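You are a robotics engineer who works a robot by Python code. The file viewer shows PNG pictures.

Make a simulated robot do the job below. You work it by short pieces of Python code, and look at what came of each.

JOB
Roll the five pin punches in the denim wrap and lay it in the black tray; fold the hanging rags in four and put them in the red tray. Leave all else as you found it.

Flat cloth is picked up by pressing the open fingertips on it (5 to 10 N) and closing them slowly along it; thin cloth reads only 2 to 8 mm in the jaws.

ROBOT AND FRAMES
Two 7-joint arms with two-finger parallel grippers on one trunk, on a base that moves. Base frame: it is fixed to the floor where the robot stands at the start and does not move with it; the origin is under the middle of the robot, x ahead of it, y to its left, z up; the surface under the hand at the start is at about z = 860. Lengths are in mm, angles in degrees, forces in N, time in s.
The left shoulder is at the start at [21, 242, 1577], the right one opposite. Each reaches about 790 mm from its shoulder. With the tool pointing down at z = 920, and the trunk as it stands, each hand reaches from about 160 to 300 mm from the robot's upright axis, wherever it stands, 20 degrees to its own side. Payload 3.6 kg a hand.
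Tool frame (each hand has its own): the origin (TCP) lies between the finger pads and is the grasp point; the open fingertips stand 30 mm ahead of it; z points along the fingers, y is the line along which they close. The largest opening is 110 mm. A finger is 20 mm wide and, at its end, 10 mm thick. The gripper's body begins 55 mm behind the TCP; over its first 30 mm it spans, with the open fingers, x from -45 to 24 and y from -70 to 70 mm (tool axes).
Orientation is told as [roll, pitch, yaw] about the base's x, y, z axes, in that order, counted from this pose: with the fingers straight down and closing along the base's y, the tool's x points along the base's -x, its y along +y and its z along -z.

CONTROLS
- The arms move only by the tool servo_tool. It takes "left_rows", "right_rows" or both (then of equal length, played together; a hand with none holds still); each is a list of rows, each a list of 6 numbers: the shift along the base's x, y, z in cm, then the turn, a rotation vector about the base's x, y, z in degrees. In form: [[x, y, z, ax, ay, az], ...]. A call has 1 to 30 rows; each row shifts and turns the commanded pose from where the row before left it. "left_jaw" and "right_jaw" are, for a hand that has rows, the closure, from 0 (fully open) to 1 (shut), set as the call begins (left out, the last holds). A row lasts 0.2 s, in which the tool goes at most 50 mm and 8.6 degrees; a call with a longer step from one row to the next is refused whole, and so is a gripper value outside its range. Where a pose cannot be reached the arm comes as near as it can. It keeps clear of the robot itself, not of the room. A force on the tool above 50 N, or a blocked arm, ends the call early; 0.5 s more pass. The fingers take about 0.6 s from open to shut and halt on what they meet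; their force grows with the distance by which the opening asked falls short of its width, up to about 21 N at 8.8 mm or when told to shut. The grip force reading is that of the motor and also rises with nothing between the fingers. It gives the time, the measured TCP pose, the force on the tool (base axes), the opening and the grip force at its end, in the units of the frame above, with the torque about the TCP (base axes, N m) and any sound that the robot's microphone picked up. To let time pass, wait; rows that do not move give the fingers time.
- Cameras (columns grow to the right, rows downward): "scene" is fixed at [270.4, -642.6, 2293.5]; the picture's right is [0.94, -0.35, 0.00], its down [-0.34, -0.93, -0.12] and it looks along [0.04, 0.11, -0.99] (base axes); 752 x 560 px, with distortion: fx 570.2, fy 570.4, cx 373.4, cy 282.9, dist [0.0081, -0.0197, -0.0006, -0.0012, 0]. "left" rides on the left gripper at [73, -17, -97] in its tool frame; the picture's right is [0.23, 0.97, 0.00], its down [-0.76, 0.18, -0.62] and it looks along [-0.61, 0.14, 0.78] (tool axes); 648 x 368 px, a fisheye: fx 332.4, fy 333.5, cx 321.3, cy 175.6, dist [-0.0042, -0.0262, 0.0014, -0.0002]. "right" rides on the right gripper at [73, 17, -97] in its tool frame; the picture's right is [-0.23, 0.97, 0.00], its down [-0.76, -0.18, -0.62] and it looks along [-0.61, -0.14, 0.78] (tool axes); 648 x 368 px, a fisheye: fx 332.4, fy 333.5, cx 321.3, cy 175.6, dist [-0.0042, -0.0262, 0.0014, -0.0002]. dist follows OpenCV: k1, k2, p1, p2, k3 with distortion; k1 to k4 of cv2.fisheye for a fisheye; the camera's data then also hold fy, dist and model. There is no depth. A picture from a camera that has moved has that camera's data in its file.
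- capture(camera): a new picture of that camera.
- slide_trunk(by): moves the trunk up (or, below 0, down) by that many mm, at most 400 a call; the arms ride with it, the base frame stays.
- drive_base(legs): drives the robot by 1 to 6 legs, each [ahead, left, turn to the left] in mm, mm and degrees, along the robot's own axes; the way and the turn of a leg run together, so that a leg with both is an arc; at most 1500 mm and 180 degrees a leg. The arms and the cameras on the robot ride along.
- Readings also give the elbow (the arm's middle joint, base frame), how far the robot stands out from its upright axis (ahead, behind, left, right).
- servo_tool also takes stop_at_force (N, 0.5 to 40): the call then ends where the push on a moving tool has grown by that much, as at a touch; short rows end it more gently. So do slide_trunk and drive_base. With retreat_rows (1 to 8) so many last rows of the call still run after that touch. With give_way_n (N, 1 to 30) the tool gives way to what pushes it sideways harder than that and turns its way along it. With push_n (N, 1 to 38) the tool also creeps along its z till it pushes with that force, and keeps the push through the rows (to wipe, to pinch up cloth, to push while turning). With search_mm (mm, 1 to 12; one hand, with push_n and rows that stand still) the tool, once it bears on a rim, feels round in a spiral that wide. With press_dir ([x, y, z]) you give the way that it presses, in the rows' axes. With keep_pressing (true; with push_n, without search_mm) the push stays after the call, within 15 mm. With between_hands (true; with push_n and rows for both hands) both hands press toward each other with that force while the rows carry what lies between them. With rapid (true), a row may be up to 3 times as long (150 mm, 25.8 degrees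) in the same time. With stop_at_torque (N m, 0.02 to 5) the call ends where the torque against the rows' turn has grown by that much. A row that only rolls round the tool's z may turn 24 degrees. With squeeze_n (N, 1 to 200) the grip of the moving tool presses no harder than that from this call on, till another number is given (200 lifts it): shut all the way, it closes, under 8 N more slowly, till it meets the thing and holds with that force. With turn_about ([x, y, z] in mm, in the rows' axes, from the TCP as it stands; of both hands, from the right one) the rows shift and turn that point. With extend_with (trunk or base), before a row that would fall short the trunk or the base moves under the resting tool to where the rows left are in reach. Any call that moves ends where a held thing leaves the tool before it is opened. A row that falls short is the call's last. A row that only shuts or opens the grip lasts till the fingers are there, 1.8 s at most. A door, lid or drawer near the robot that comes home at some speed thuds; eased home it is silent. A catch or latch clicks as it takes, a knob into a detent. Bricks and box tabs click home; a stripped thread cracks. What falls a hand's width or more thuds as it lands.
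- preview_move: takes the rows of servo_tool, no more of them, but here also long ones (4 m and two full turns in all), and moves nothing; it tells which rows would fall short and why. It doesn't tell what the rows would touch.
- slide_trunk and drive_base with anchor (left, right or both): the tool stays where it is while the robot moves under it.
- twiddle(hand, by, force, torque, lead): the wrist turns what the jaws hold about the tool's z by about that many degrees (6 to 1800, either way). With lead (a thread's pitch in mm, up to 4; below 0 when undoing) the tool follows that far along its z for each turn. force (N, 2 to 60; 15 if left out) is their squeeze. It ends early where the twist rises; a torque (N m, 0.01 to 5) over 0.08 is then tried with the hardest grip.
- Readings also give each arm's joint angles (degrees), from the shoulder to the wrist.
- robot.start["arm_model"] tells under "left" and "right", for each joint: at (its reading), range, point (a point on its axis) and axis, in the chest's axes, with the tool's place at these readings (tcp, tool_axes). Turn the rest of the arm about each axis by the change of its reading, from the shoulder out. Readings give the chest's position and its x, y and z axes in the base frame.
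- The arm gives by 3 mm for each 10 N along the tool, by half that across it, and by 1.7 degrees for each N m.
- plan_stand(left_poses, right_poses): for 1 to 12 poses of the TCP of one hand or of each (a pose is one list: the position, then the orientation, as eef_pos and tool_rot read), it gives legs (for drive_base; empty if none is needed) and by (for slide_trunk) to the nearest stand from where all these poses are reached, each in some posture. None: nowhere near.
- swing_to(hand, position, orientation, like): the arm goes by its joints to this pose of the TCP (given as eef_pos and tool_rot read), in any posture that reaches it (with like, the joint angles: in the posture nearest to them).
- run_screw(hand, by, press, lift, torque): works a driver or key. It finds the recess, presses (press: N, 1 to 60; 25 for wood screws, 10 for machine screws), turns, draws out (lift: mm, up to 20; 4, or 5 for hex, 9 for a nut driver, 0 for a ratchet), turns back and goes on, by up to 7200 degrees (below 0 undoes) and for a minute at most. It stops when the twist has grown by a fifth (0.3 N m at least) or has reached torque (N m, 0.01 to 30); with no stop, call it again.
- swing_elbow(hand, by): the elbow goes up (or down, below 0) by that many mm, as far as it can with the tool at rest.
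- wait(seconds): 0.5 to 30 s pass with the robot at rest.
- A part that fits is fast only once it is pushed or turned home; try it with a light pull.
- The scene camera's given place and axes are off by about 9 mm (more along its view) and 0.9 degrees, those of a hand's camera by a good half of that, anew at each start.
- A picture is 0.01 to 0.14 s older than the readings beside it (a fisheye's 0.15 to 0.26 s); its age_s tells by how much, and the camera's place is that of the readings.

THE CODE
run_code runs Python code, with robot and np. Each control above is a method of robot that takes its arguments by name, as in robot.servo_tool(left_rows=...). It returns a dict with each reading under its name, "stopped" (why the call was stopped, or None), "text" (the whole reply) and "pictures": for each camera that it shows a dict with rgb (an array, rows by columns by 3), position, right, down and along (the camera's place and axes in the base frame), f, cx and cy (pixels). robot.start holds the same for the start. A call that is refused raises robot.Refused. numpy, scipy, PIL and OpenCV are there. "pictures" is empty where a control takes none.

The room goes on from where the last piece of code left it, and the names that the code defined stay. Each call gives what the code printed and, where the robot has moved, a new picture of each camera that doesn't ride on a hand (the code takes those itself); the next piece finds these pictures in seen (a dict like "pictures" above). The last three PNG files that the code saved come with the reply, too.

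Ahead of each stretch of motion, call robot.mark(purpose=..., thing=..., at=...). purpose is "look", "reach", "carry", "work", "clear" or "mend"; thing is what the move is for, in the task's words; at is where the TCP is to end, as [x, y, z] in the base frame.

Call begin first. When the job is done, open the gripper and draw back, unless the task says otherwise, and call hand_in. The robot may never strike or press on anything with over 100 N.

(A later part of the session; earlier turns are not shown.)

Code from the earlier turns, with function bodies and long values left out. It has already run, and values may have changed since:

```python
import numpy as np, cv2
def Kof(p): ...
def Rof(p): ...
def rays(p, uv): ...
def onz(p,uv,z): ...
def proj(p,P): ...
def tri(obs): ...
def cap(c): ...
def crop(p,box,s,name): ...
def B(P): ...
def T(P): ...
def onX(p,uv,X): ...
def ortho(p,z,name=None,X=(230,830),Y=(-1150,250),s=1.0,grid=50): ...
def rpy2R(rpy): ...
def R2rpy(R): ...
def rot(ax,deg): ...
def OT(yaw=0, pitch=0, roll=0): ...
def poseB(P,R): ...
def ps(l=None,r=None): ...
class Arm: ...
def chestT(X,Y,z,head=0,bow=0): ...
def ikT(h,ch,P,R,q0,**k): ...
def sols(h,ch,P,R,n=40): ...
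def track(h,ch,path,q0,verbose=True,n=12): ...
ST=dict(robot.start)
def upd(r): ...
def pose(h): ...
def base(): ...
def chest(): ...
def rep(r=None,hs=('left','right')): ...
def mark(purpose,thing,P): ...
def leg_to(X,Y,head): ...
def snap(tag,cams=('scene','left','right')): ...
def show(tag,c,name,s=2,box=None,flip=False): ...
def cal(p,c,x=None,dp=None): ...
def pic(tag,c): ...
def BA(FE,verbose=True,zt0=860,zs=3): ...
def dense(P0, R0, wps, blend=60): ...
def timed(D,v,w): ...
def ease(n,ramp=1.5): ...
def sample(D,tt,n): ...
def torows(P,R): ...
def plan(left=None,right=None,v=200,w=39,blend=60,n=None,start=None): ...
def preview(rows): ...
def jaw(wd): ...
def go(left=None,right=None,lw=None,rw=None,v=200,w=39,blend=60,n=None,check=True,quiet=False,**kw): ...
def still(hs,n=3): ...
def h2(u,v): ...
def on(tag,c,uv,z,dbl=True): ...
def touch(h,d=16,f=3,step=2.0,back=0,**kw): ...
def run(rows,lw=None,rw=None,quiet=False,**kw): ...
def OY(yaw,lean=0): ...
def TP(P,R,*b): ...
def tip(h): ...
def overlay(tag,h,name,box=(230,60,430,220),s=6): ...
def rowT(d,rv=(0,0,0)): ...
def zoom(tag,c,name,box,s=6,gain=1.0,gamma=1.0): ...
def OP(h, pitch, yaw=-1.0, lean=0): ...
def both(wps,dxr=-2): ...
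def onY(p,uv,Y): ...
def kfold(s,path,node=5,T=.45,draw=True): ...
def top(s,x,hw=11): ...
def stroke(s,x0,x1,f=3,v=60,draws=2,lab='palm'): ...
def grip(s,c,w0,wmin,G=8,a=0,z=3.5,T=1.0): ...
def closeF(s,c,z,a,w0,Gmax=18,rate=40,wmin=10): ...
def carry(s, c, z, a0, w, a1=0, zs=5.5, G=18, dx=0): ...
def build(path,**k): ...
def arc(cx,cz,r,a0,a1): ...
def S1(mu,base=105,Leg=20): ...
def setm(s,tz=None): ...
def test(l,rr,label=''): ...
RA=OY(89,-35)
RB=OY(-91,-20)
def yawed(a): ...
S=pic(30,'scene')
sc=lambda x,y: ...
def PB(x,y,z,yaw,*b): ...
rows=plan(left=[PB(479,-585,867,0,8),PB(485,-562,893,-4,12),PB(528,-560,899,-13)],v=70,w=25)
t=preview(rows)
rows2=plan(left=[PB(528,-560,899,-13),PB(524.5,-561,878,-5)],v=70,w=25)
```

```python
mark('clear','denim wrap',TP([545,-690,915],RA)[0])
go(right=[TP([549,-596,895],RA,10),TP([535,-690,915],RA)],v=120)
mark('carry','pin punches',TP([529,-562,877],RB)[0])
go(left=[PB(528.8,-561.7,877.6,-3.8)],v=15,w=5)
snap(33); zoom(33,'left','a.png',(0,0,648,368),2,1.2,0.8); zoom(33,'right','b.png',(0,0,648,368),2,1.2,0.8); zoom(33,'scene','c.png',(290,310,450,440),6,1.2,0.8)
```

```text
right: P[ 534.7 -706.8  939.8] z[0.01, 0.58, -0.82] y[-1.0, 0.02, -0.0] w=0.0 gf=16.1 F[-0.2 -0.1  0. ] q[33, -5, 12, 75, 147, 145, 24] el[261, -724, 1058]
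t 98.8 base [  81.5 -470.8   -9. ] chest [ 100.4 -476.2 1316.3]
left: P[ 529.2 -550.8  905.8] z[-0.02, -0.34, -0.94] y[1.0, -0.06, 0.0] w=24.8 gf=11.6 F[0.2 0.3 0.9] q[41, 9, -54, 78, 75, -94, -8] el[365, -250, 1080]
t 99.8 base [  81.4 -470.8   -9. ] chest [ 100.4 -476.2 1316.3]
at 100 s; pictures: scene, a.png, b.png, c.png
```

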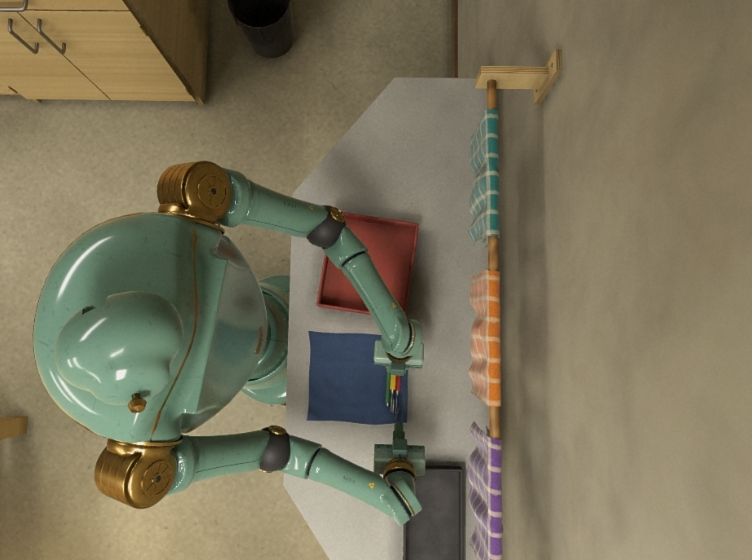

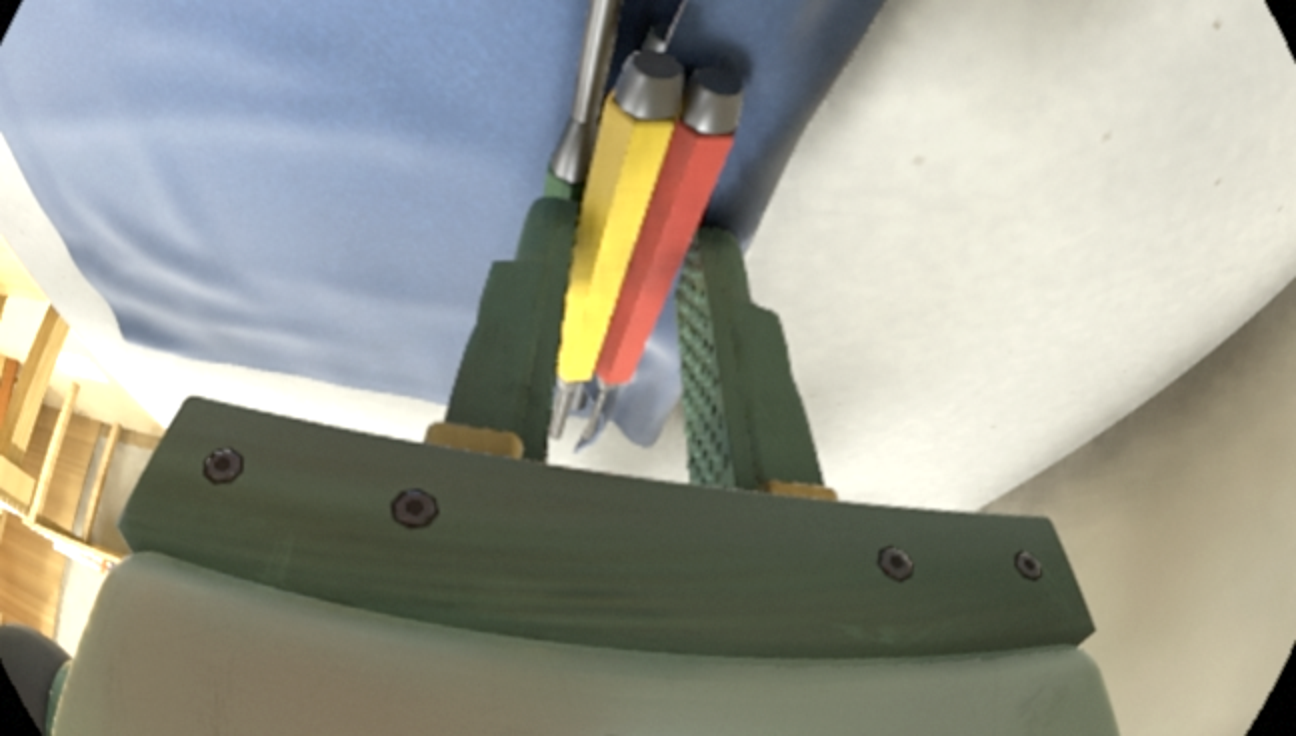

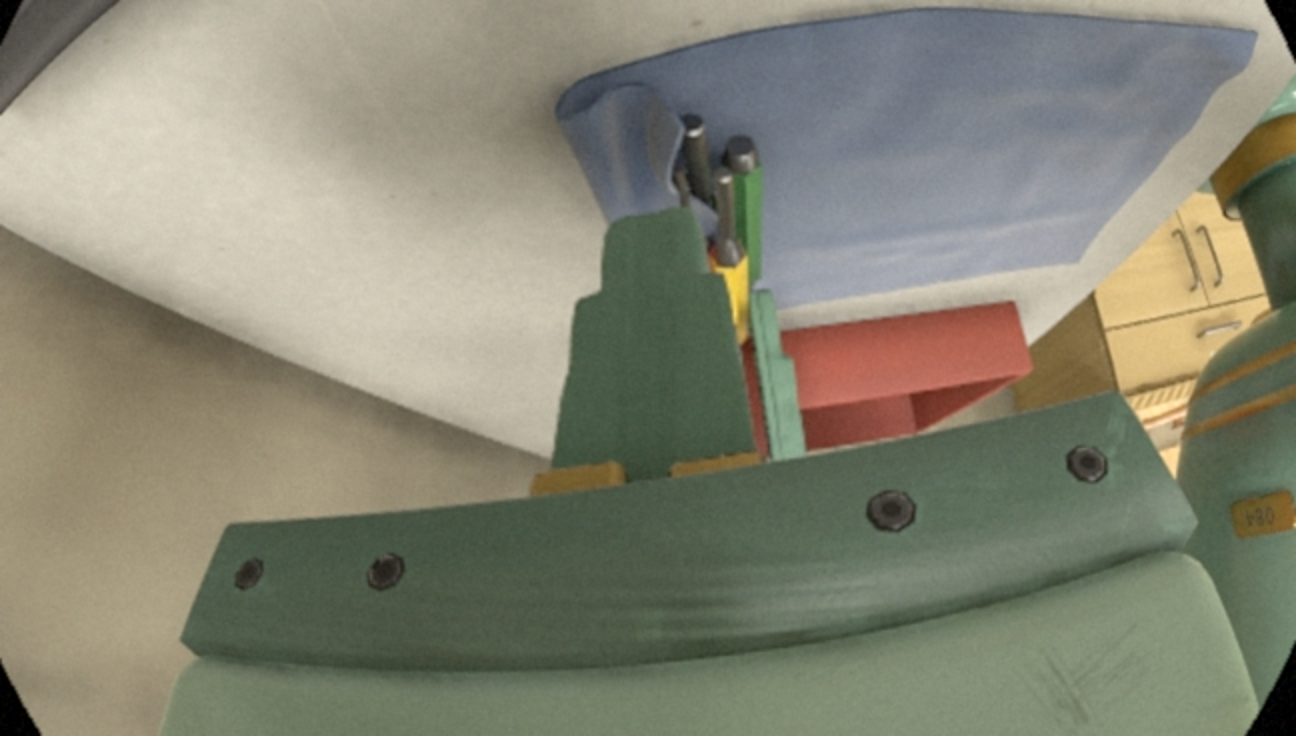

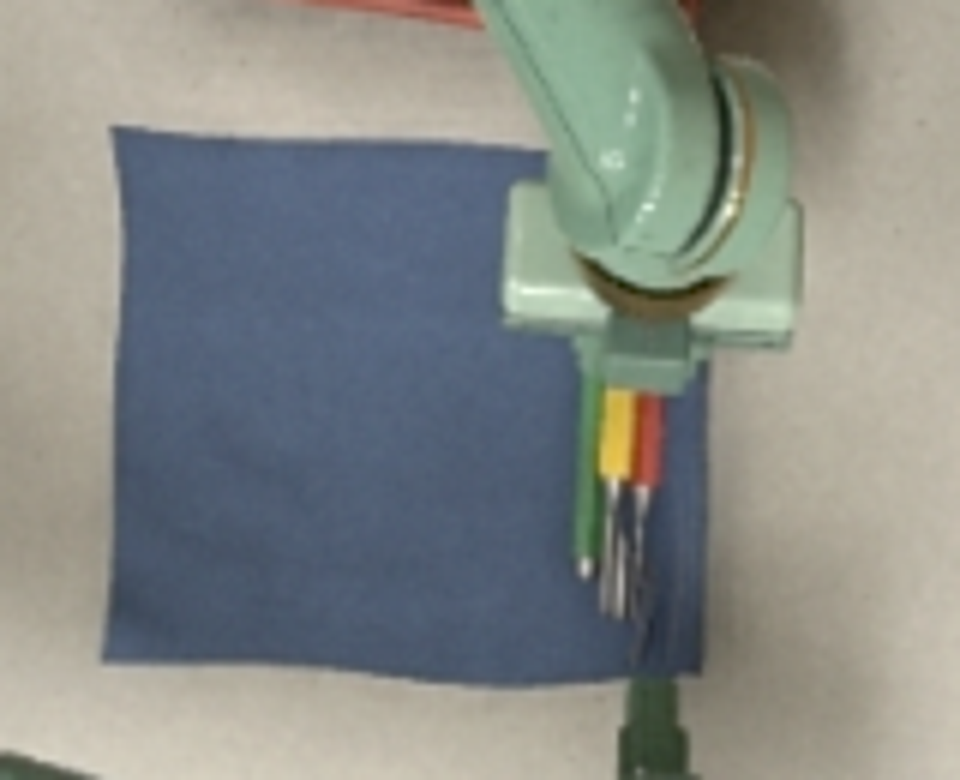

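```python
mark('clear','pin punches',TP([520,-555,910],RB)[0])
run({'left':[rowT([0,0,0.8]),[0]*6,[0]*6]},lw=29.5)
snap(34); zoom(34,'left','a.png',(0,0,648,368),2,1.2,0.8); zoom(34,'right','b.png',(250,0,450,200),5,1.2,0.8)
```

```text
left: P[ 528.9 -551.1  906.4] z[-0.02, -0.34, -0.94] y[1.0, -0.06, 0.0] w=29.7 gf=0.2 F[-0.7  0.4  0.4] q[41, 9, -54, 78, 75, -95, -8] el[365, -250, 1081]
t 100.8 base [  81.4 -470.8   -9. ] chest [ 100.4 -476.1 1316.3]
at 101 s; pictures: scene, a.png, b.png
```

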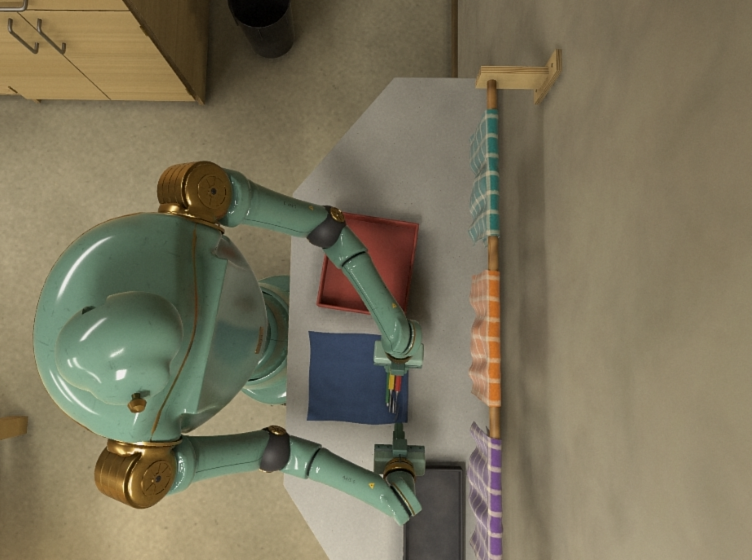

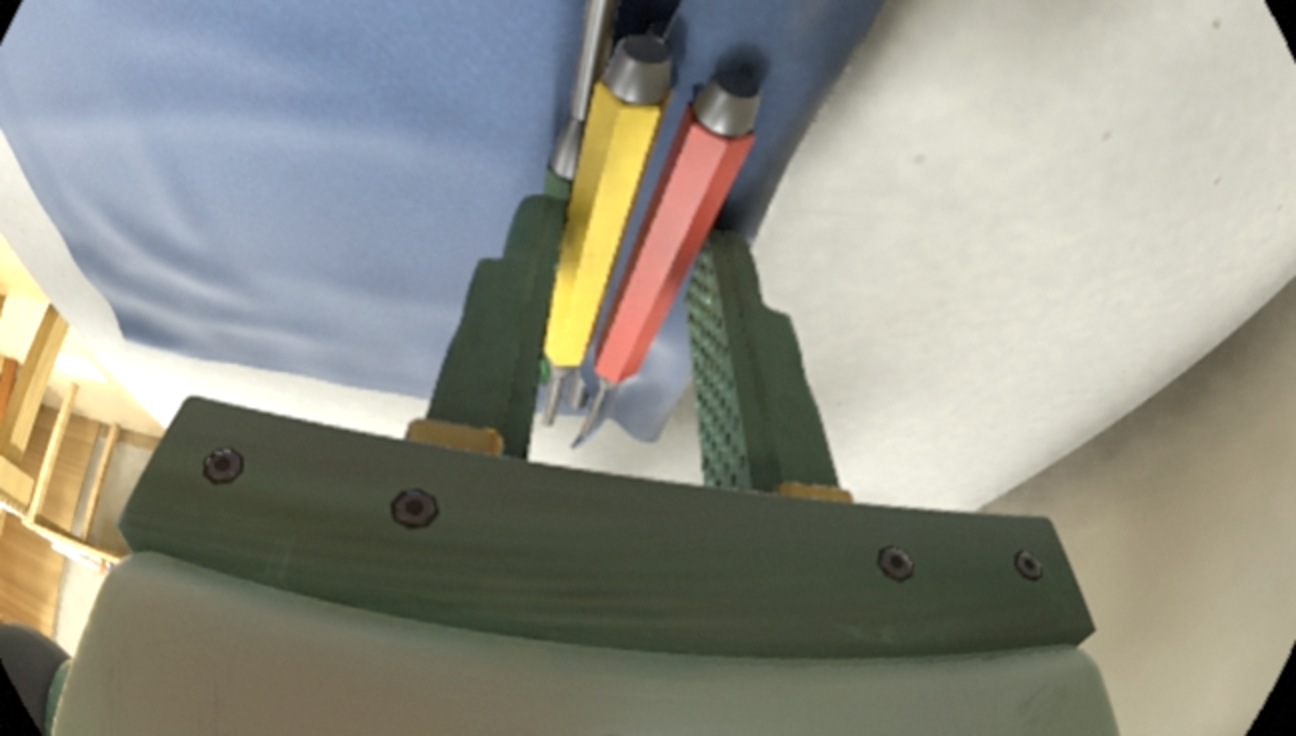

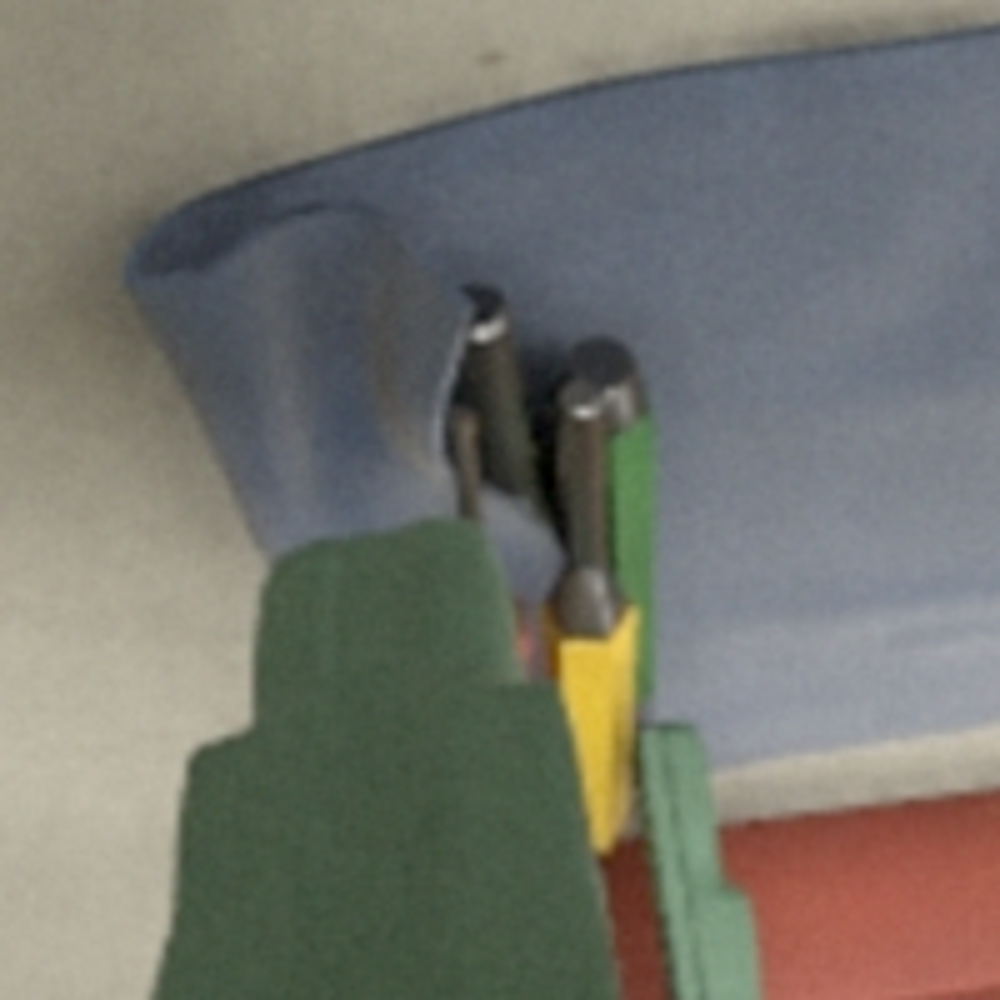

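```python
run({'left':[rowT([0,0,0.5]),[0]*6]},lw=35)
snap(35,('left',))
go(left=[PB(528,-556,898,-3,10),TP([470,-520,915],OY(-91,-12))],v=120)
snap(36); zoom(35,'left','a.png',(0,0,648,368),2,1.2,0.8); zoom(36,'right','b.png',(250,0,450,200),5,1.2,0.8); zoom(36,'scene','c.png',(290,310,450,440),6,1.2,0.8)
```

```text
left: P[ 529.6 -551.4  907.2] z[-0.02, -0.34, -0.94] y[1.0, -0.06, 0.0] w=35.0 gf=0.0 F[-0.5  0.5  0.3] q[42, 9, -54, 78, 75, -95, -7] el[366, -250, 1081]
t 101.6 base [  81.5 -470.8   -9. ] chest [ 100.4 -476.1 1316.3]
left: P[ 469.4 -513.3  944. ] z[-0.0, -0.21, -0.98] y[1.0, -0.02, 0.0] w=34.6 gf=0.0 F[-0.   0.1  0.2] q[41, 16, -60, 100, 82, -113, 19] el[364, -209, 1081]
t 103.1 base [  81.5 -470.8   -9. ] chest [ 100.4 -476.1 1316.3]
at 103 s; pictures: scene, a.png, b.png, c.png
```

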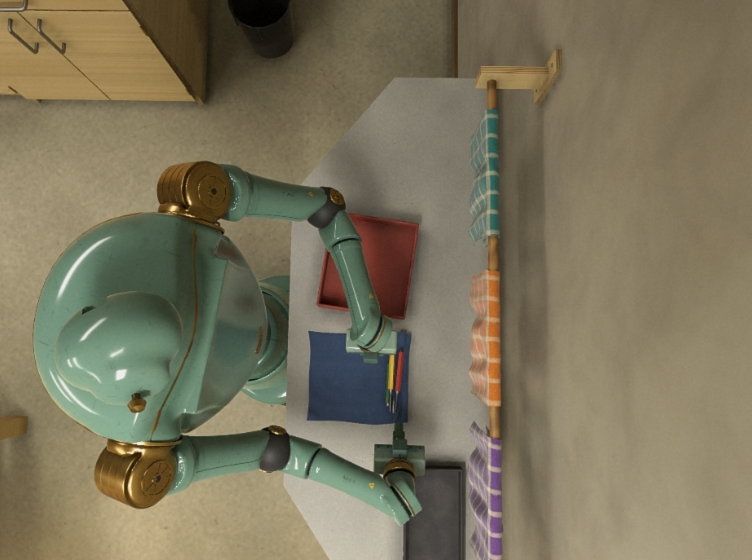

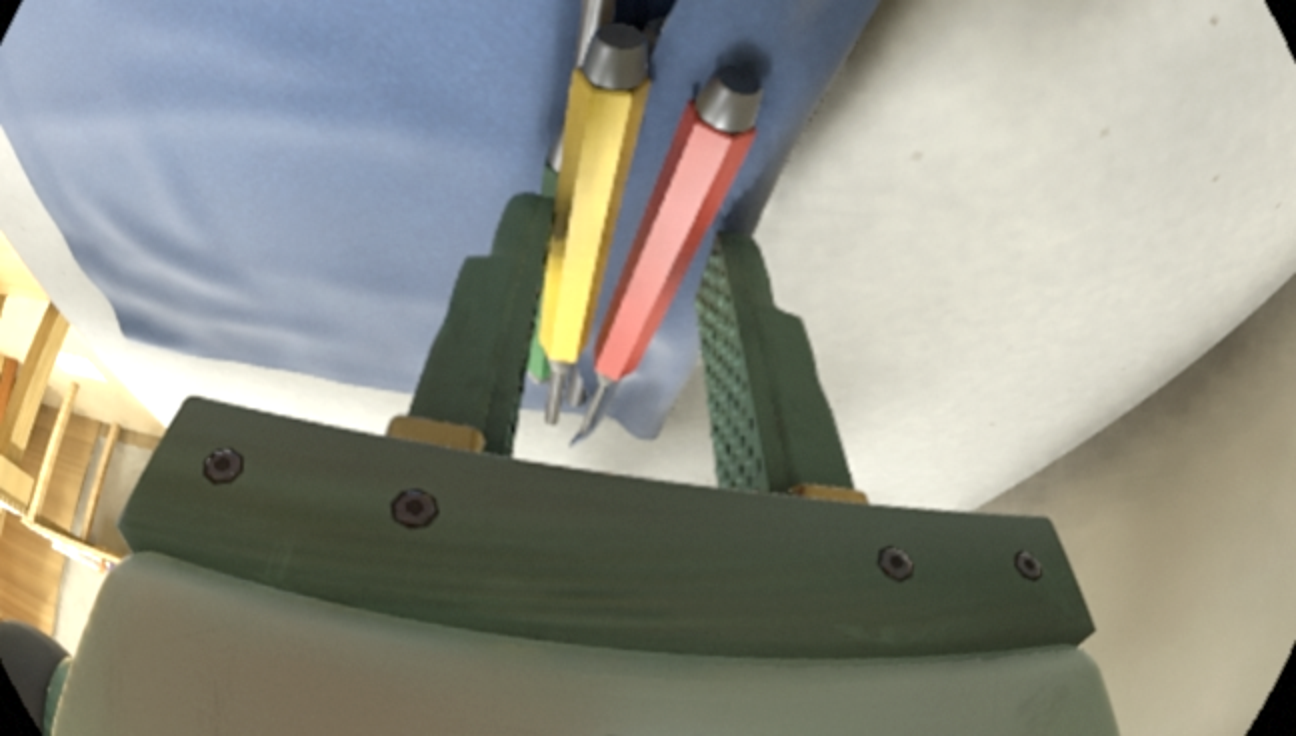

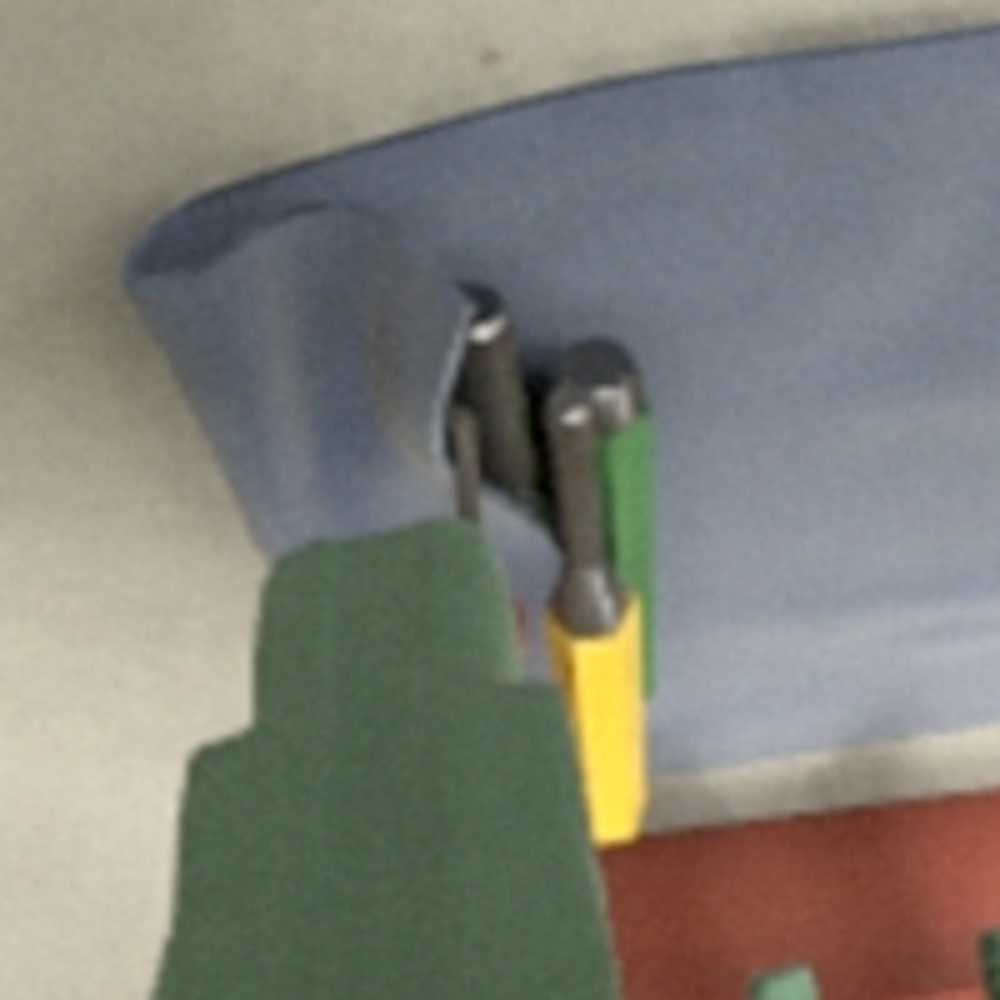

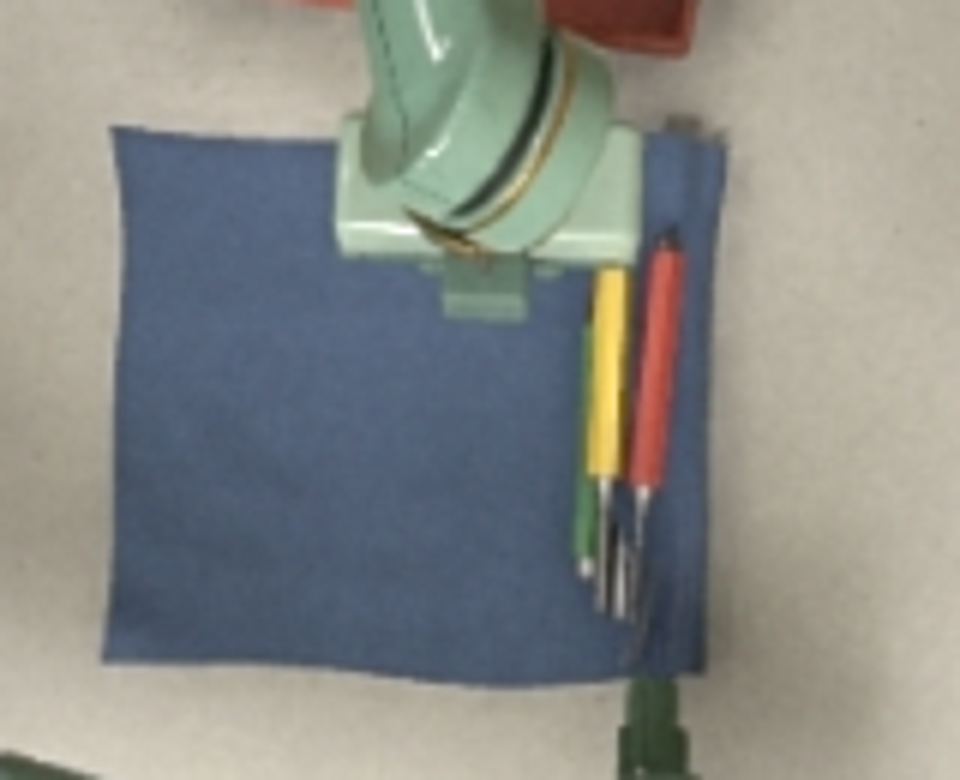

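```python
print(base(), chest())
print(tip('left'), tip('right'))
snap(37,['scene','left','right'])
zoom(37,'scene','a.png',(290,310,450,440),6)
show(37,'scene','b.png') if False else None
```

```text
(np.float64(81.51751045824135), np.float64(-470.75401802713327), -9.0) (array([ 100.4, -476.1, 1316.3]), array([[ 1. ,  0.2,  0.1],
       [-0.2,  1. , -0. ],
       [-0.1,  0. ,  1. ]]))
[ 469.4 -519.5  914.7] [ 535.4 -689.6  914.8]
at 103 s; pictures: a.png
```

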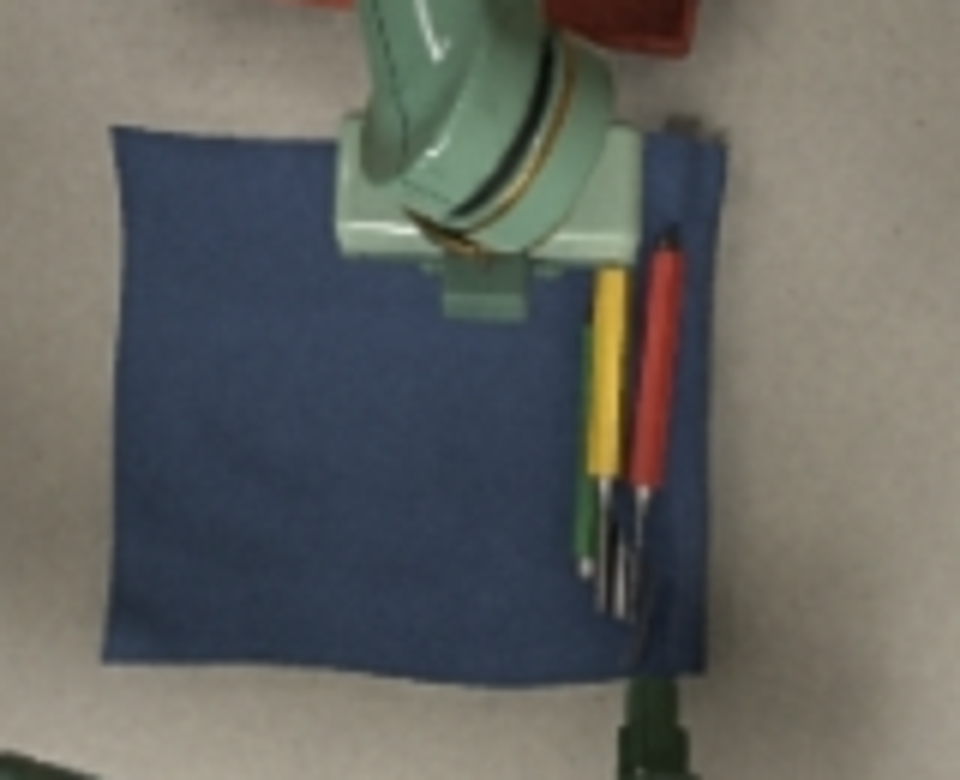

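```python
show(37,'scene','a.png',s=2)
show(37,'left','b.png',s=2)
show(37,'right','c.png',s=2)
```

```text
at 103 s; pictures: a.png, b.png, c.png
```

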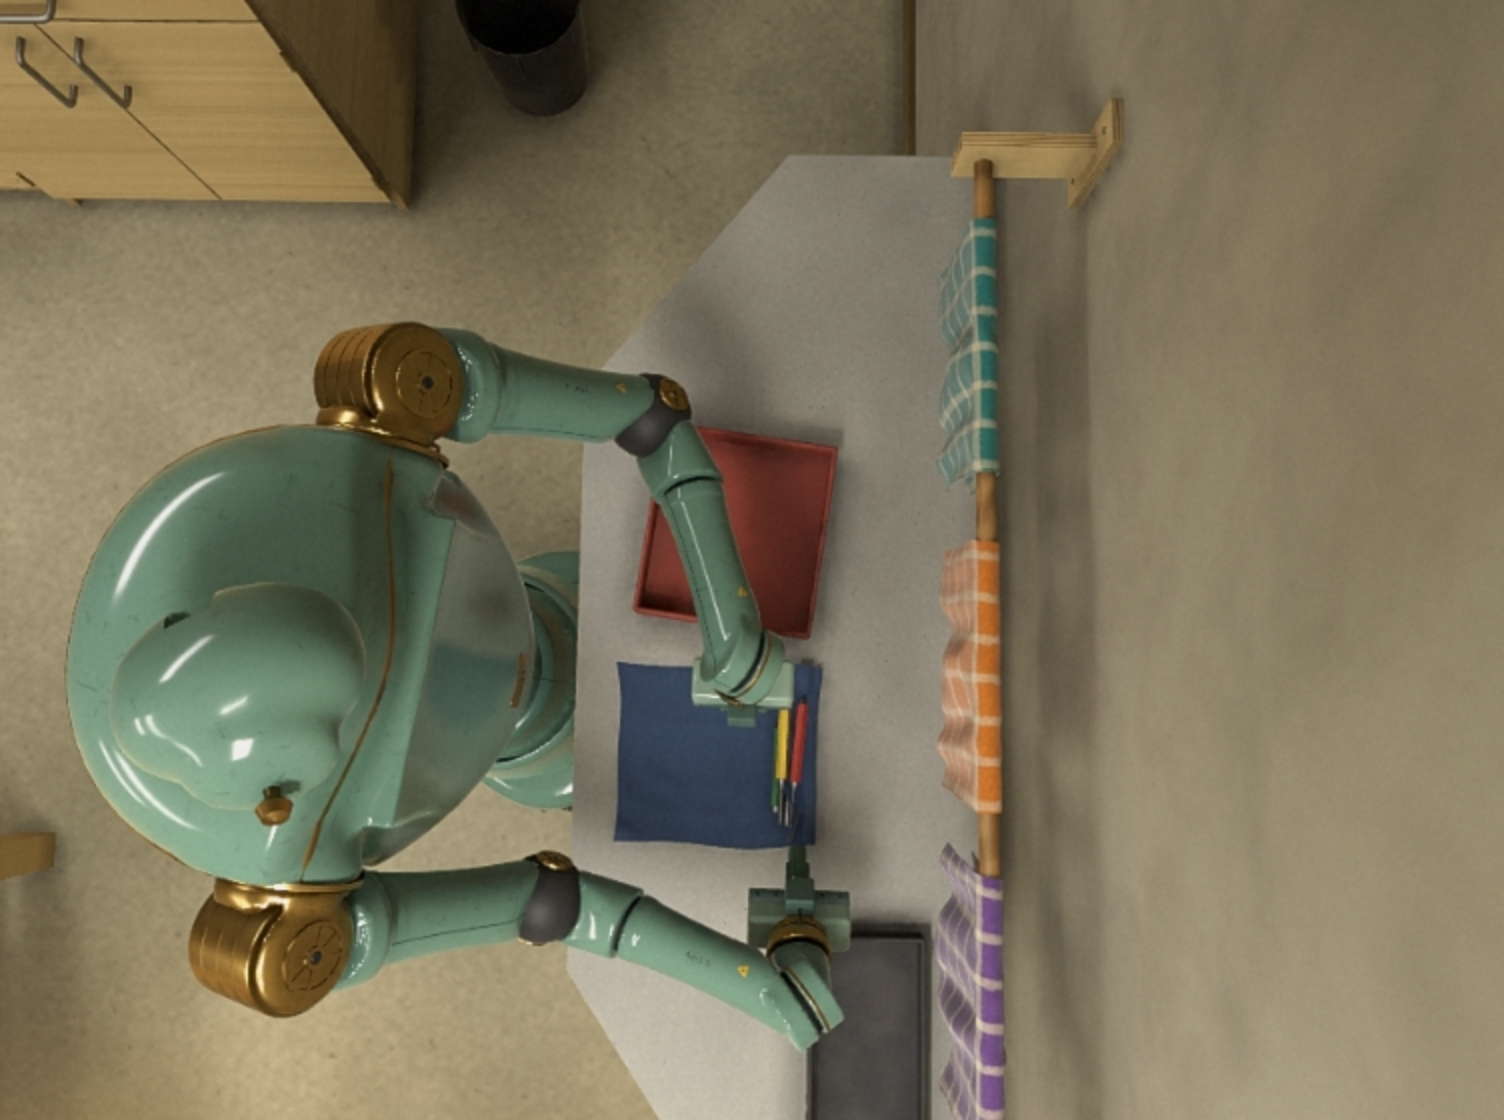

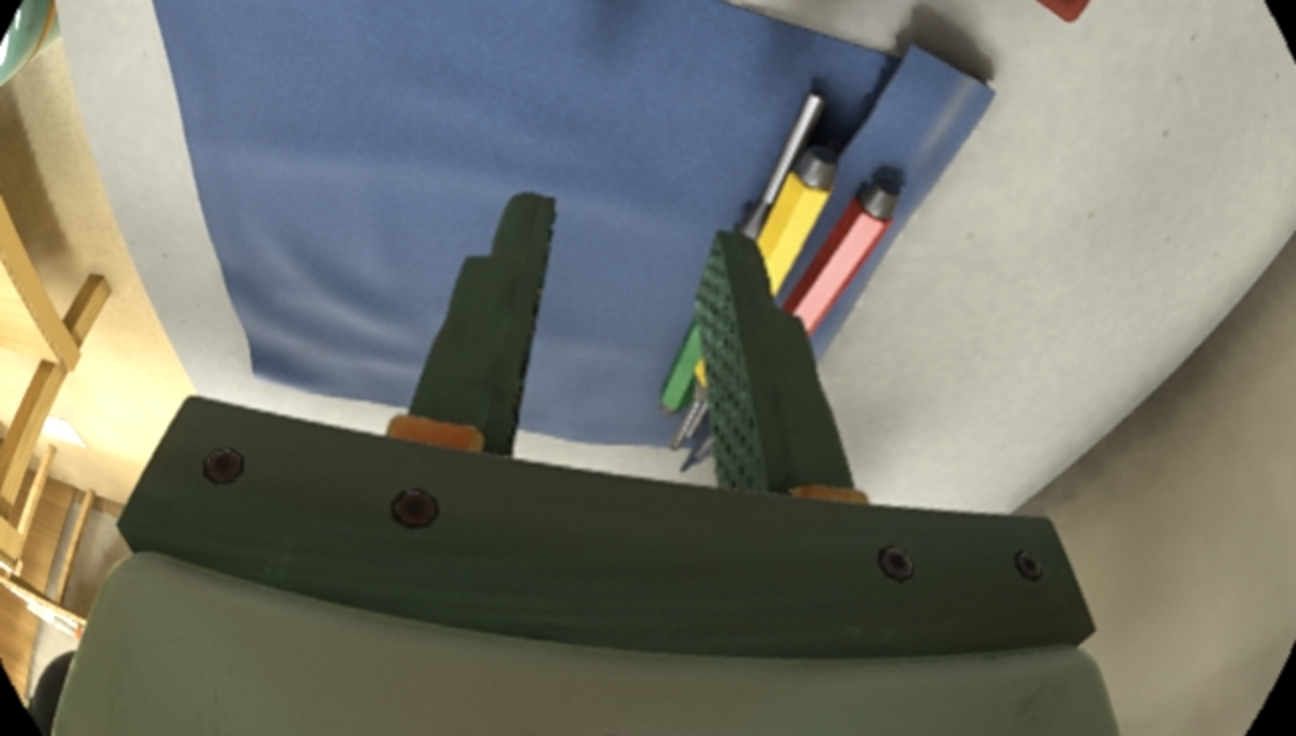

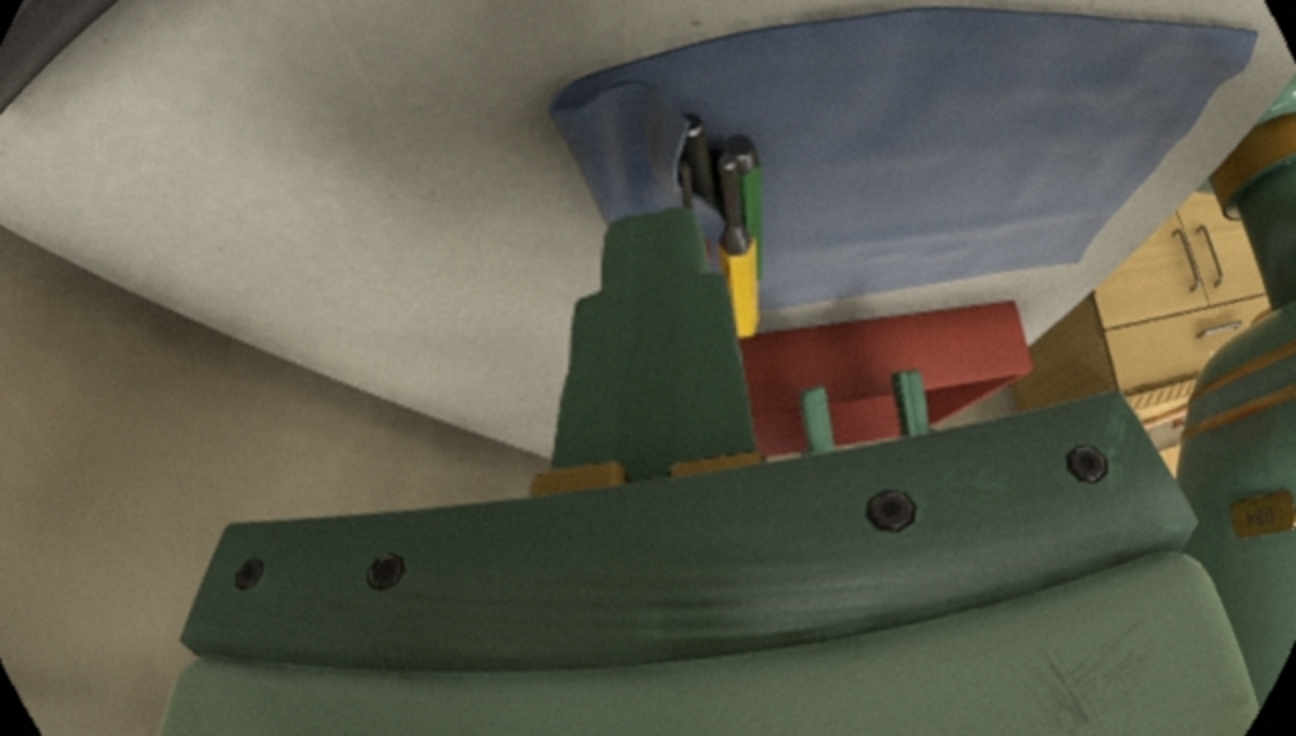

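```python
qL=np.array(ST['left_joint angles']); qR=np.array(ST['right_joint angles'])
def pth(h,Y):
    return [TP((335,Y,900),OP(h,0))[:2],TP((340,Y,860),OP(h,0))[:2],TP((420,Y,985),OP(h,-5))[:2],TP((520,Y,1010),OP(h,-15))[:2],TP((630,Y,875),OP(h,-30))[:2]]
for X,z in ((70,1316),(30,1316),(30,1400),(0,1400),(30,1480)):
    print('--- base X',X,'chest z',z)
    ch=chestT(X+19,-580,z,0,3.3)
    track('left',ch,pth('left',-515),qL)
    track('right',ch,pth('right',-645),qR)
```

```text
--- base X 70 chest z 1316
[ 335. -515.  930.] q [  36   24  -74  121   88 -131   39] elbow [ 278 -235 1072] err 0.0
[ 340. -515.  890.] q [  32   24  -73  114   77 -123   28] elbow [ 258 -238 1058] err 0.0
[ 417.4 -515.  1014.9] q [  53   23  -69  118  104 -137   42] elbow [ 342 -241 1129] err 0.2
[ 512.2 -514.9 1039. ] q [  54   19  -60  106   91 -134   25] elbow [ 352 -262 1132] err 0.1
[ 615.  -514.7  901. ] q [ 47  13 -66  75  43 -83  -9] elbow [ 332 -295 1100] err 0.0
[ 335. -645.  930.] q [ -6 -11 -29 121  92 162  39] elbow [  87 -748 1011] err 0.1
[ 340. -645.  890.] q [ -7 -10 -28 115 111 141  57] elbow [  81 -754 1010] err 0.1
[ 417.4 -645.  1014.9] q [  5 -21 -23 120  83 162  27] elbow [ 146 -699 1029] err 20.5
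[ 512.2 -644.9 1039. ] q [ 24 -19 -18 106  91 160  32] elbow [ 239 -711 1052] err 19.1
[ 615.  -644.7  901. ] q [ 24 -18 -10  75 135  83  82] elbow [ 241 -720 1050] err 0.0
--- base X 30 chest z 1316
[ 335. -515.  930.] q [  39   23  -70  114   88 -129   32] elbow [ 249 -242 1078] err 0.1
[ 340. -515.  890.] q [  34   22  -69  108   78 -121   22] elbow [ 232 -247 1063] err 0.0
[ 417.4 -515.  1014.9] q [  53   21  -66  110  102 -135   34] elbow [ 307 -250 1132] err 0.2
[ 512.2 -514.9 1039. ] q [  55   16  -58   97   87 -129   16] elbow [ 320 -277 1139] err 0.1
[ 615.  -514.7  901. ] q [ 51   8 -65  62  43 -76 -17] elbow [ 310 -321 1115] err 0.0
[ 335. -645.  930.] q [  2 -12 -26 114  95 162  39] elbow [  86 -745 1012] err 0.0
[ 340. -645.  890.] q [ -1 -13 -23 108 112 140  55] elbow [  75 -740 1013] err 0.1
[ 417.4 -645.  1014.9] q [ 14 -21 -19 112  86 162  28] elbow [ 149 -701 1037] err 17.5
[ 512.2 -644.9 1039. ] q [ 31 -19 -15  97 102 150  42] elbow [ 228 -714 1068] err 15.6
[ 615.  -644.7  901. ] q [ 33 -20  -3  61 136  76  83] elbow [ 239 -712 1076] err 0.0
--- base X 30 chest z 1400
[ 335. -515.  930.] q [  30   21  -69  102   69 -112   14] elbow [ 214 -252 1135] err 0.0
[ 340. -515.  890.] q [  29   19  -70   93   63 -103    7] elbow [ 209 -262 1129] err 0.0
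[ 417.4 -515.  1014.9] q [  42   19  -64  102   81 -123   17] elbow [ 268 -260 1170] err 0.2
[ 512.2 -514.9 1039. ] q [  48   15  -61   90   70 -112    3] elbow [ 296 -280 1191] err 0.1
[ 615.  -514.7  901. ] q [ 51  -1 -70  37  37 -53 -24] elbow [ 304 -370 1195] err 0.1
[ 335. -645.  930.] q [ -6 -21 -15 102 116 120  59] elbow [  52 -703 1110] err 0.0
[ 340. -645.  890.] q [ -4 -21 -12  93 123 109  66] elbow [  58 -705 1108] err 0.0
[ 417.4 -645.  1014.9] q [ 10 -21 -15 102 106 139  48] elbow [ 131 -703 1116] err 0.2
[ 512.2 -644.9 1039. ] q [ 23 -21 -11  90 118 122  59] elbow [ 193 -705 1137] err 0.1
[ 615.  -644.7  901. ] q [ 39 -19   1  36 138  52  99] elbow [ 264 -722 1175] err 0.1
--- base X 0 chest z 1400
[ 335. -515.  930.] q [  33   19  -67   96   70 -111   10] elbow [ 197 -261 1140] err 0.0
[ 340. -515.  890.] q [  31   17  -68   88   64 -101    2] elbow [ 192 -272 1134] err 0.0
[ 417.4 -515.  1014.9] q [  44   17  -62   95   80 -120   11] elbow [ 248 -270 1176] err 0.1
[ 512.2 -514.9 1039. ] q [  51   13  -60   82   69 -108   -3] elbow [ 277 -293 1201] err 0.1
[ 615.  -514.7  901. ] q [  61   -6 -107   22   69  -39  -26] elbow [ 293 -400 1227] err 11.7
[ 335. -645.  930.] q [  0 -21 -13  96 117 121  59] elbow [  52 -704 1109] err 0.0
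[ 340. -645.  890.] q [  1 -21 -10  88 124 109  66] elbow [  58 -705 1109] err 0.0
[ 417.4 -645.  1014.9] q [ 16 -21 -13  95 109 136  50] elbow [ 129 -705 1123] err 0.2
[ 512.2 -644.9 1039. ] q [ 29 -21  -8  82 121 117  62] elbow [ 190 -706 1150] err 0.1
[ 615.  -644.7  901. ] q [ 49 -21  35  21 116  41  98] elbow [ 269 -725 1210] err 13.5
--- base X 30 chest z 1480
[ 335. -515.  930.] q [ 25  17 -69  85  56 -95   0] elbow [ 194 -275 1199] err 0.1
[ 340. -515.  890.] q [ 26  13 -71  74  52 -85  -7] elbow [ 196 -293 1196] err 0.0
[ 417.4 -515.  1014.9] q [  35   16  -64   90   65 -107    2] elbow [ 239 -275 1224] err 0.2
[ 512.2 -514.9 1039. ] q [ 43  13 -62  78  57 -96  -7] elbow [ 276 -294 1248] err 0.1
[ 615.  -514.7  901. ] q [  55   -9 -145   16   94  -24  -21] elbow [ 294 -403 1271] err 59.3
[ 335. -645.  930.] q [ -4 -21  -9  85 128  98  71] elbow [  60 -705 1188] err 0.1
[ 340. -645.  890.] q [  0 -21  -6  74 133  88  77] elbow [  79 -709 1187] err 0.0
[ 417.4 -645.  1014.9] q [  7 -21 -11  90 122 114  64] elbow [ 118 -705 1193] err 0.2
[ 512.2 -644.9 1039. ] q [ 20 -21  -7  78 128 100  71] elbow [ 181 -706 1210] err 0.1
[ 615.  -644.7  901. ] q [ 44 -21  69  17  80  24 109] elbow [ 273 -735 1258] err 73.2
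at 103 s; pictures: none, as the robot has not moved
```

```python
ch=chestT(70,-580,1380,0,3.3)
for h,Y in (('right',-645),('left',-515)):
    P,R=TP((340,Y,860),OP(h,0))[:2]
    s=sols(h,ch,P,R,150)
    s.sort(key=lambda a:(np.sign(a[0][5]),a[0][2]))
    last=None
    for q,e in s:
        if last is None or np.abs(q-last).max()>10:
            print(h,np.round(q).astype(int),np.round(e).astype(int)); last=q
```

```text
right [  85    1 -145  101   75  -46   40] [ 395 -811 1311]
right [  73   14 -128  101   75  -65   33] [ 374 -872 1257]
right [  65   19 -117  101   74  -75   30] [ 351 -896 1224]
right [  52   23 -100  101   72  -89   25] [ 309 -916 1177]
right [  33   22  -77  101   67 -105   17] [ 242 -914 1122]
right [  23   19  -65  101   62 -112   12] [ 202 -899 1097]
right [  15   15  -54  101   57 -117    6] [ 168 -878 1081]
right [   8    9  -44  101   51 -121   -2] [ 134 -848 1070]
right [   0    0  -34  101   40 -122  -14] [  99 -805 1066]
right [  -4   -8  -26  101   31 -121  -24] [  78 -767 1071]
right [  -7  -15  -19  101   22 -117  -34] [  63 -731 1080]
right [  85    1 -145  101 -129   46 -164] [ 395 -811 1311]
right [  59   21 -110  101 -153   81  161] [ 334 -907 1203]
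right [  51   23  -99  101 -161   90  152] [ 306 -917 1174]
right [ 15  15 -54 101 158 117 107] [ 167 -877 1081]
right [  7   8 -44 101 147 121  95] [ 132 -846 1070]
right [  0  -1 -32 101 135 122  81] [  95 -799 1067]
right [ -5 -11 -23 101 126 119  71] [  71 -752 1074]
right [ -9 -21 -14 101 119 114  63] [  57 -703 1091]
left [  37   23  -83  101   68 -101   17] [ 260 -242 1134]
left [  28   21  -72  101   65 -108   13] [ 225 -251 1110]
left [  18   17  -58  101   59 -115    6] [ 182 -273 1087]
left [  10   11  -48  101   53 -120   -1] [ 147 -299 1073]
left [   2    2  -37  101   44 -122  -12] [ 108 -342 1066]
left [  -3   -6  -28  101   34 -121  -23] [  83 -382 1069]
left [  -7  -14  -21  101   23 -118  -34] [  66 -423 1078]
left [  85    1 -145  101 -129   46 -166] [ 395 -349 1311]
left [  62   20 -113  101 -151   79  162] [ 342 -257 1211]
left [  53   23 -102  101 -159   88  152] [ 313 -245 1180]
left [ 13  13 -52 101 156 118 102] [ 159 -289 1078]
left [  3   4 -38 101 141 122  86] [ 114 -335 1067]
left [ -2  -4 -29 101 132 121  75] [  86 -376 1068]
left [ -7 -15 -19 101 123 117  65] [  63 -430 1081]
at 103 s; pictures: none, as the robot has not moved
```

```python
mark('reach','near edge of the denim wrap',(334,-580,900))
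r=upd(robot.slide_trunk(by=70)); rep(r)
r=upd(robot.drive_base(legs=[leg_to(52,-580,0)])); rep(r)
snap(38)
zoom(38,'scene','a.png',(290,310,450,440),6)
for Yl,Yr in ((-512,-648),):
    test([TP((334,Yl,900),OP('left',0))[:2],TP((340,Yl,860),OP('left',0))[:2],TP((420,Yl,985),OP('left',-5))[:2],TP((520,Yl,1010),OP('left',-15))[:2],TP((635,Yl,870),OP('left',-30))[:2]],
         [TP((334,Yr,900),OP('right',0))[:2],TP((340,Yr,860),OP('right',0))[:2],TP((420,Yr,985),OP('right',-5))[:2],TP((520,Yr,1010),OP('right',-15))[:2],TP((635,Yr,870),OP('right',-30))[:2]])
```

```text
left: P[ 469.8 -513.7 1013.7] z[-0.0, -0.21, -0.98] y[1.0, -0.02, 0.0] w=34.6 gf=0.1 F[ 0.   0.  -0.1] q[53, 21, -76, 98, 86, -97, 19] el[398, -193, 1203]
right: P[ 534.7 -707.  1008.4] z[0.01, 0.58, -0.82] y[-1.0, 0.01, -0.0] w=0.0 gf=15.7 F[-0.1  0.3  0. ] q[40, -19, 37, 72, 115, 149, 3] el[286, -665, 1163]
t 104.5 base [  81.4 -470.8   -9. ] chest [  90.6 -474.6 1386.3]
left: P[ 441.3 -561.  1014.2] z[0.03, -0.2, -0.98] y[0.99, 0.14, 0.01] w=34.6 gf=0.1 F[-0.2  0.   0.1] q[53, 21, -76, 98, 86, -97, 18] el[320, -256, 1203]
right: P[ 536.2 -742.4 1009.3] z[-0.08, 0.57, -0.82] y[-0.99, -0.14, -0.0] w=0.0 gf=15.9 F[ 0.4 -0.2  0.1] q[35, -12, 24, 72, 132, 148, 14] el[274, -771, 1145]
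t 107.1 base [  52.5 -586.8   -0.2] chest [  60.6 -583.3 1386.6]
 every row is in reach
at 107 s; pictures: scene, a.png
```

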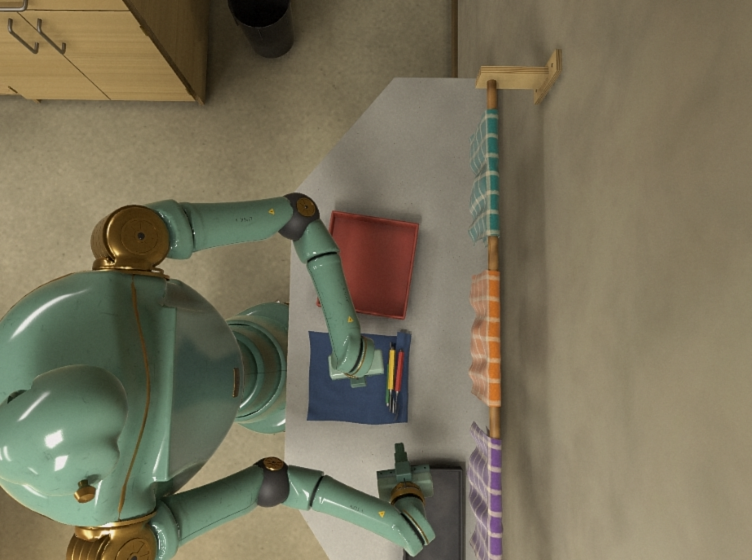

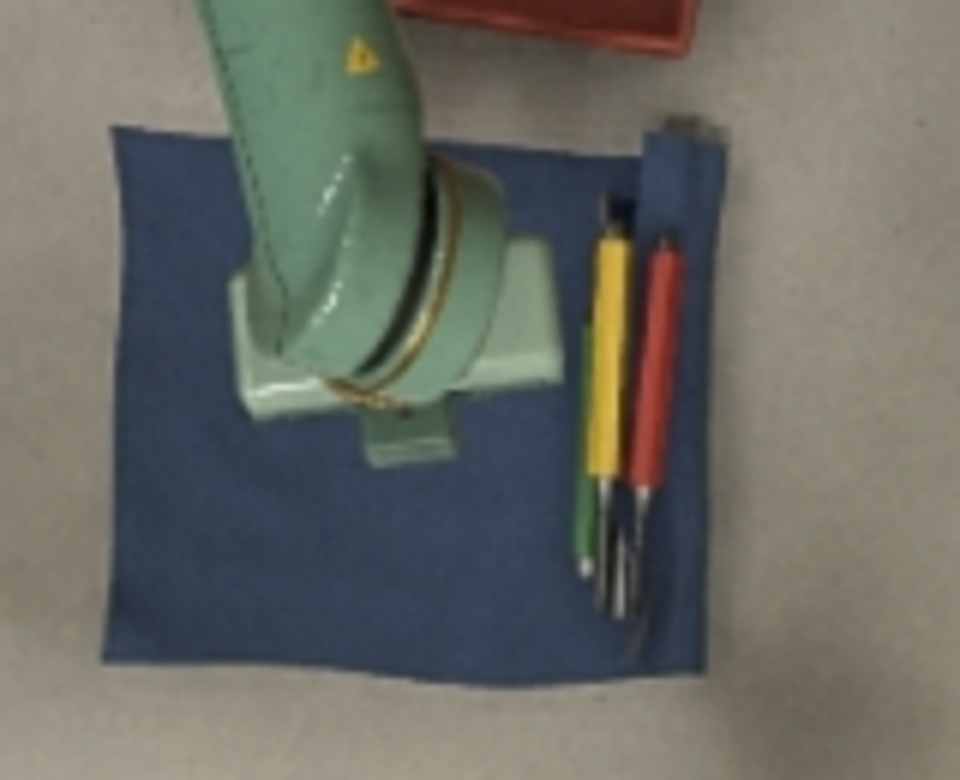

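```python
p=pic(38,'scene')
def s6(x,y,z=859,tag=38): return onz(pic(tag,'scene'),(290+x/6-0.5,310+y/6-0.5),z)
for xy in [(110,128),(120,200),(123,240),(118,350),(115,450),(110,560),(103,660),(500,686),(640,157),(706,673),(725,145)]:
    print(xy,s6(*xy))
for n,xy,z in [('yel top',(614,238),880),('yel bot',(604,475),880),('red top',(668,250),882),('red bot',(648,485),882),('green',(586,565),866)]:
    print(n,s6(*xy,z))
show(38,'left','a.png',s=2); show(38,'right','b.png',s=2)
```

```text
(110, 128) [[ 118.2 -547.7  859. ]]
(120, 200) [[ 112.1 -577.4  859. ]]
(123, 240) [[ 107.7 -593.4  859. ]]
(118, 350) [[  90.6 -635.4  859. ]]
(115, 450) [[  75.8 -673.5  859. ]]
(110, 560) [[  58.9 -714.9  859. ]]
(103, 660) [[  42.7 -752.   859. ]]
(500, 686) [[ 192.1 -818.3  859. ]]
(640, 157) [[ 321.6 -635.8  859. ]]
(706, 673) [[ 273.1 -842.6  859. ]]
(725, 145) [[ 356.6 -643.4  859. ]]
yel top [[ 299.2 -663.2  880. ]]
yel bot [[ 261.9 -751.5  880. ]]
red top [[ 318.2 -675.4  882. ]]
red bot [[ 277.3 -761.3  882. ]]
green [[ 242.3 -784.1  866. ]]
at 107 s; pictures: a.png, b.png
```

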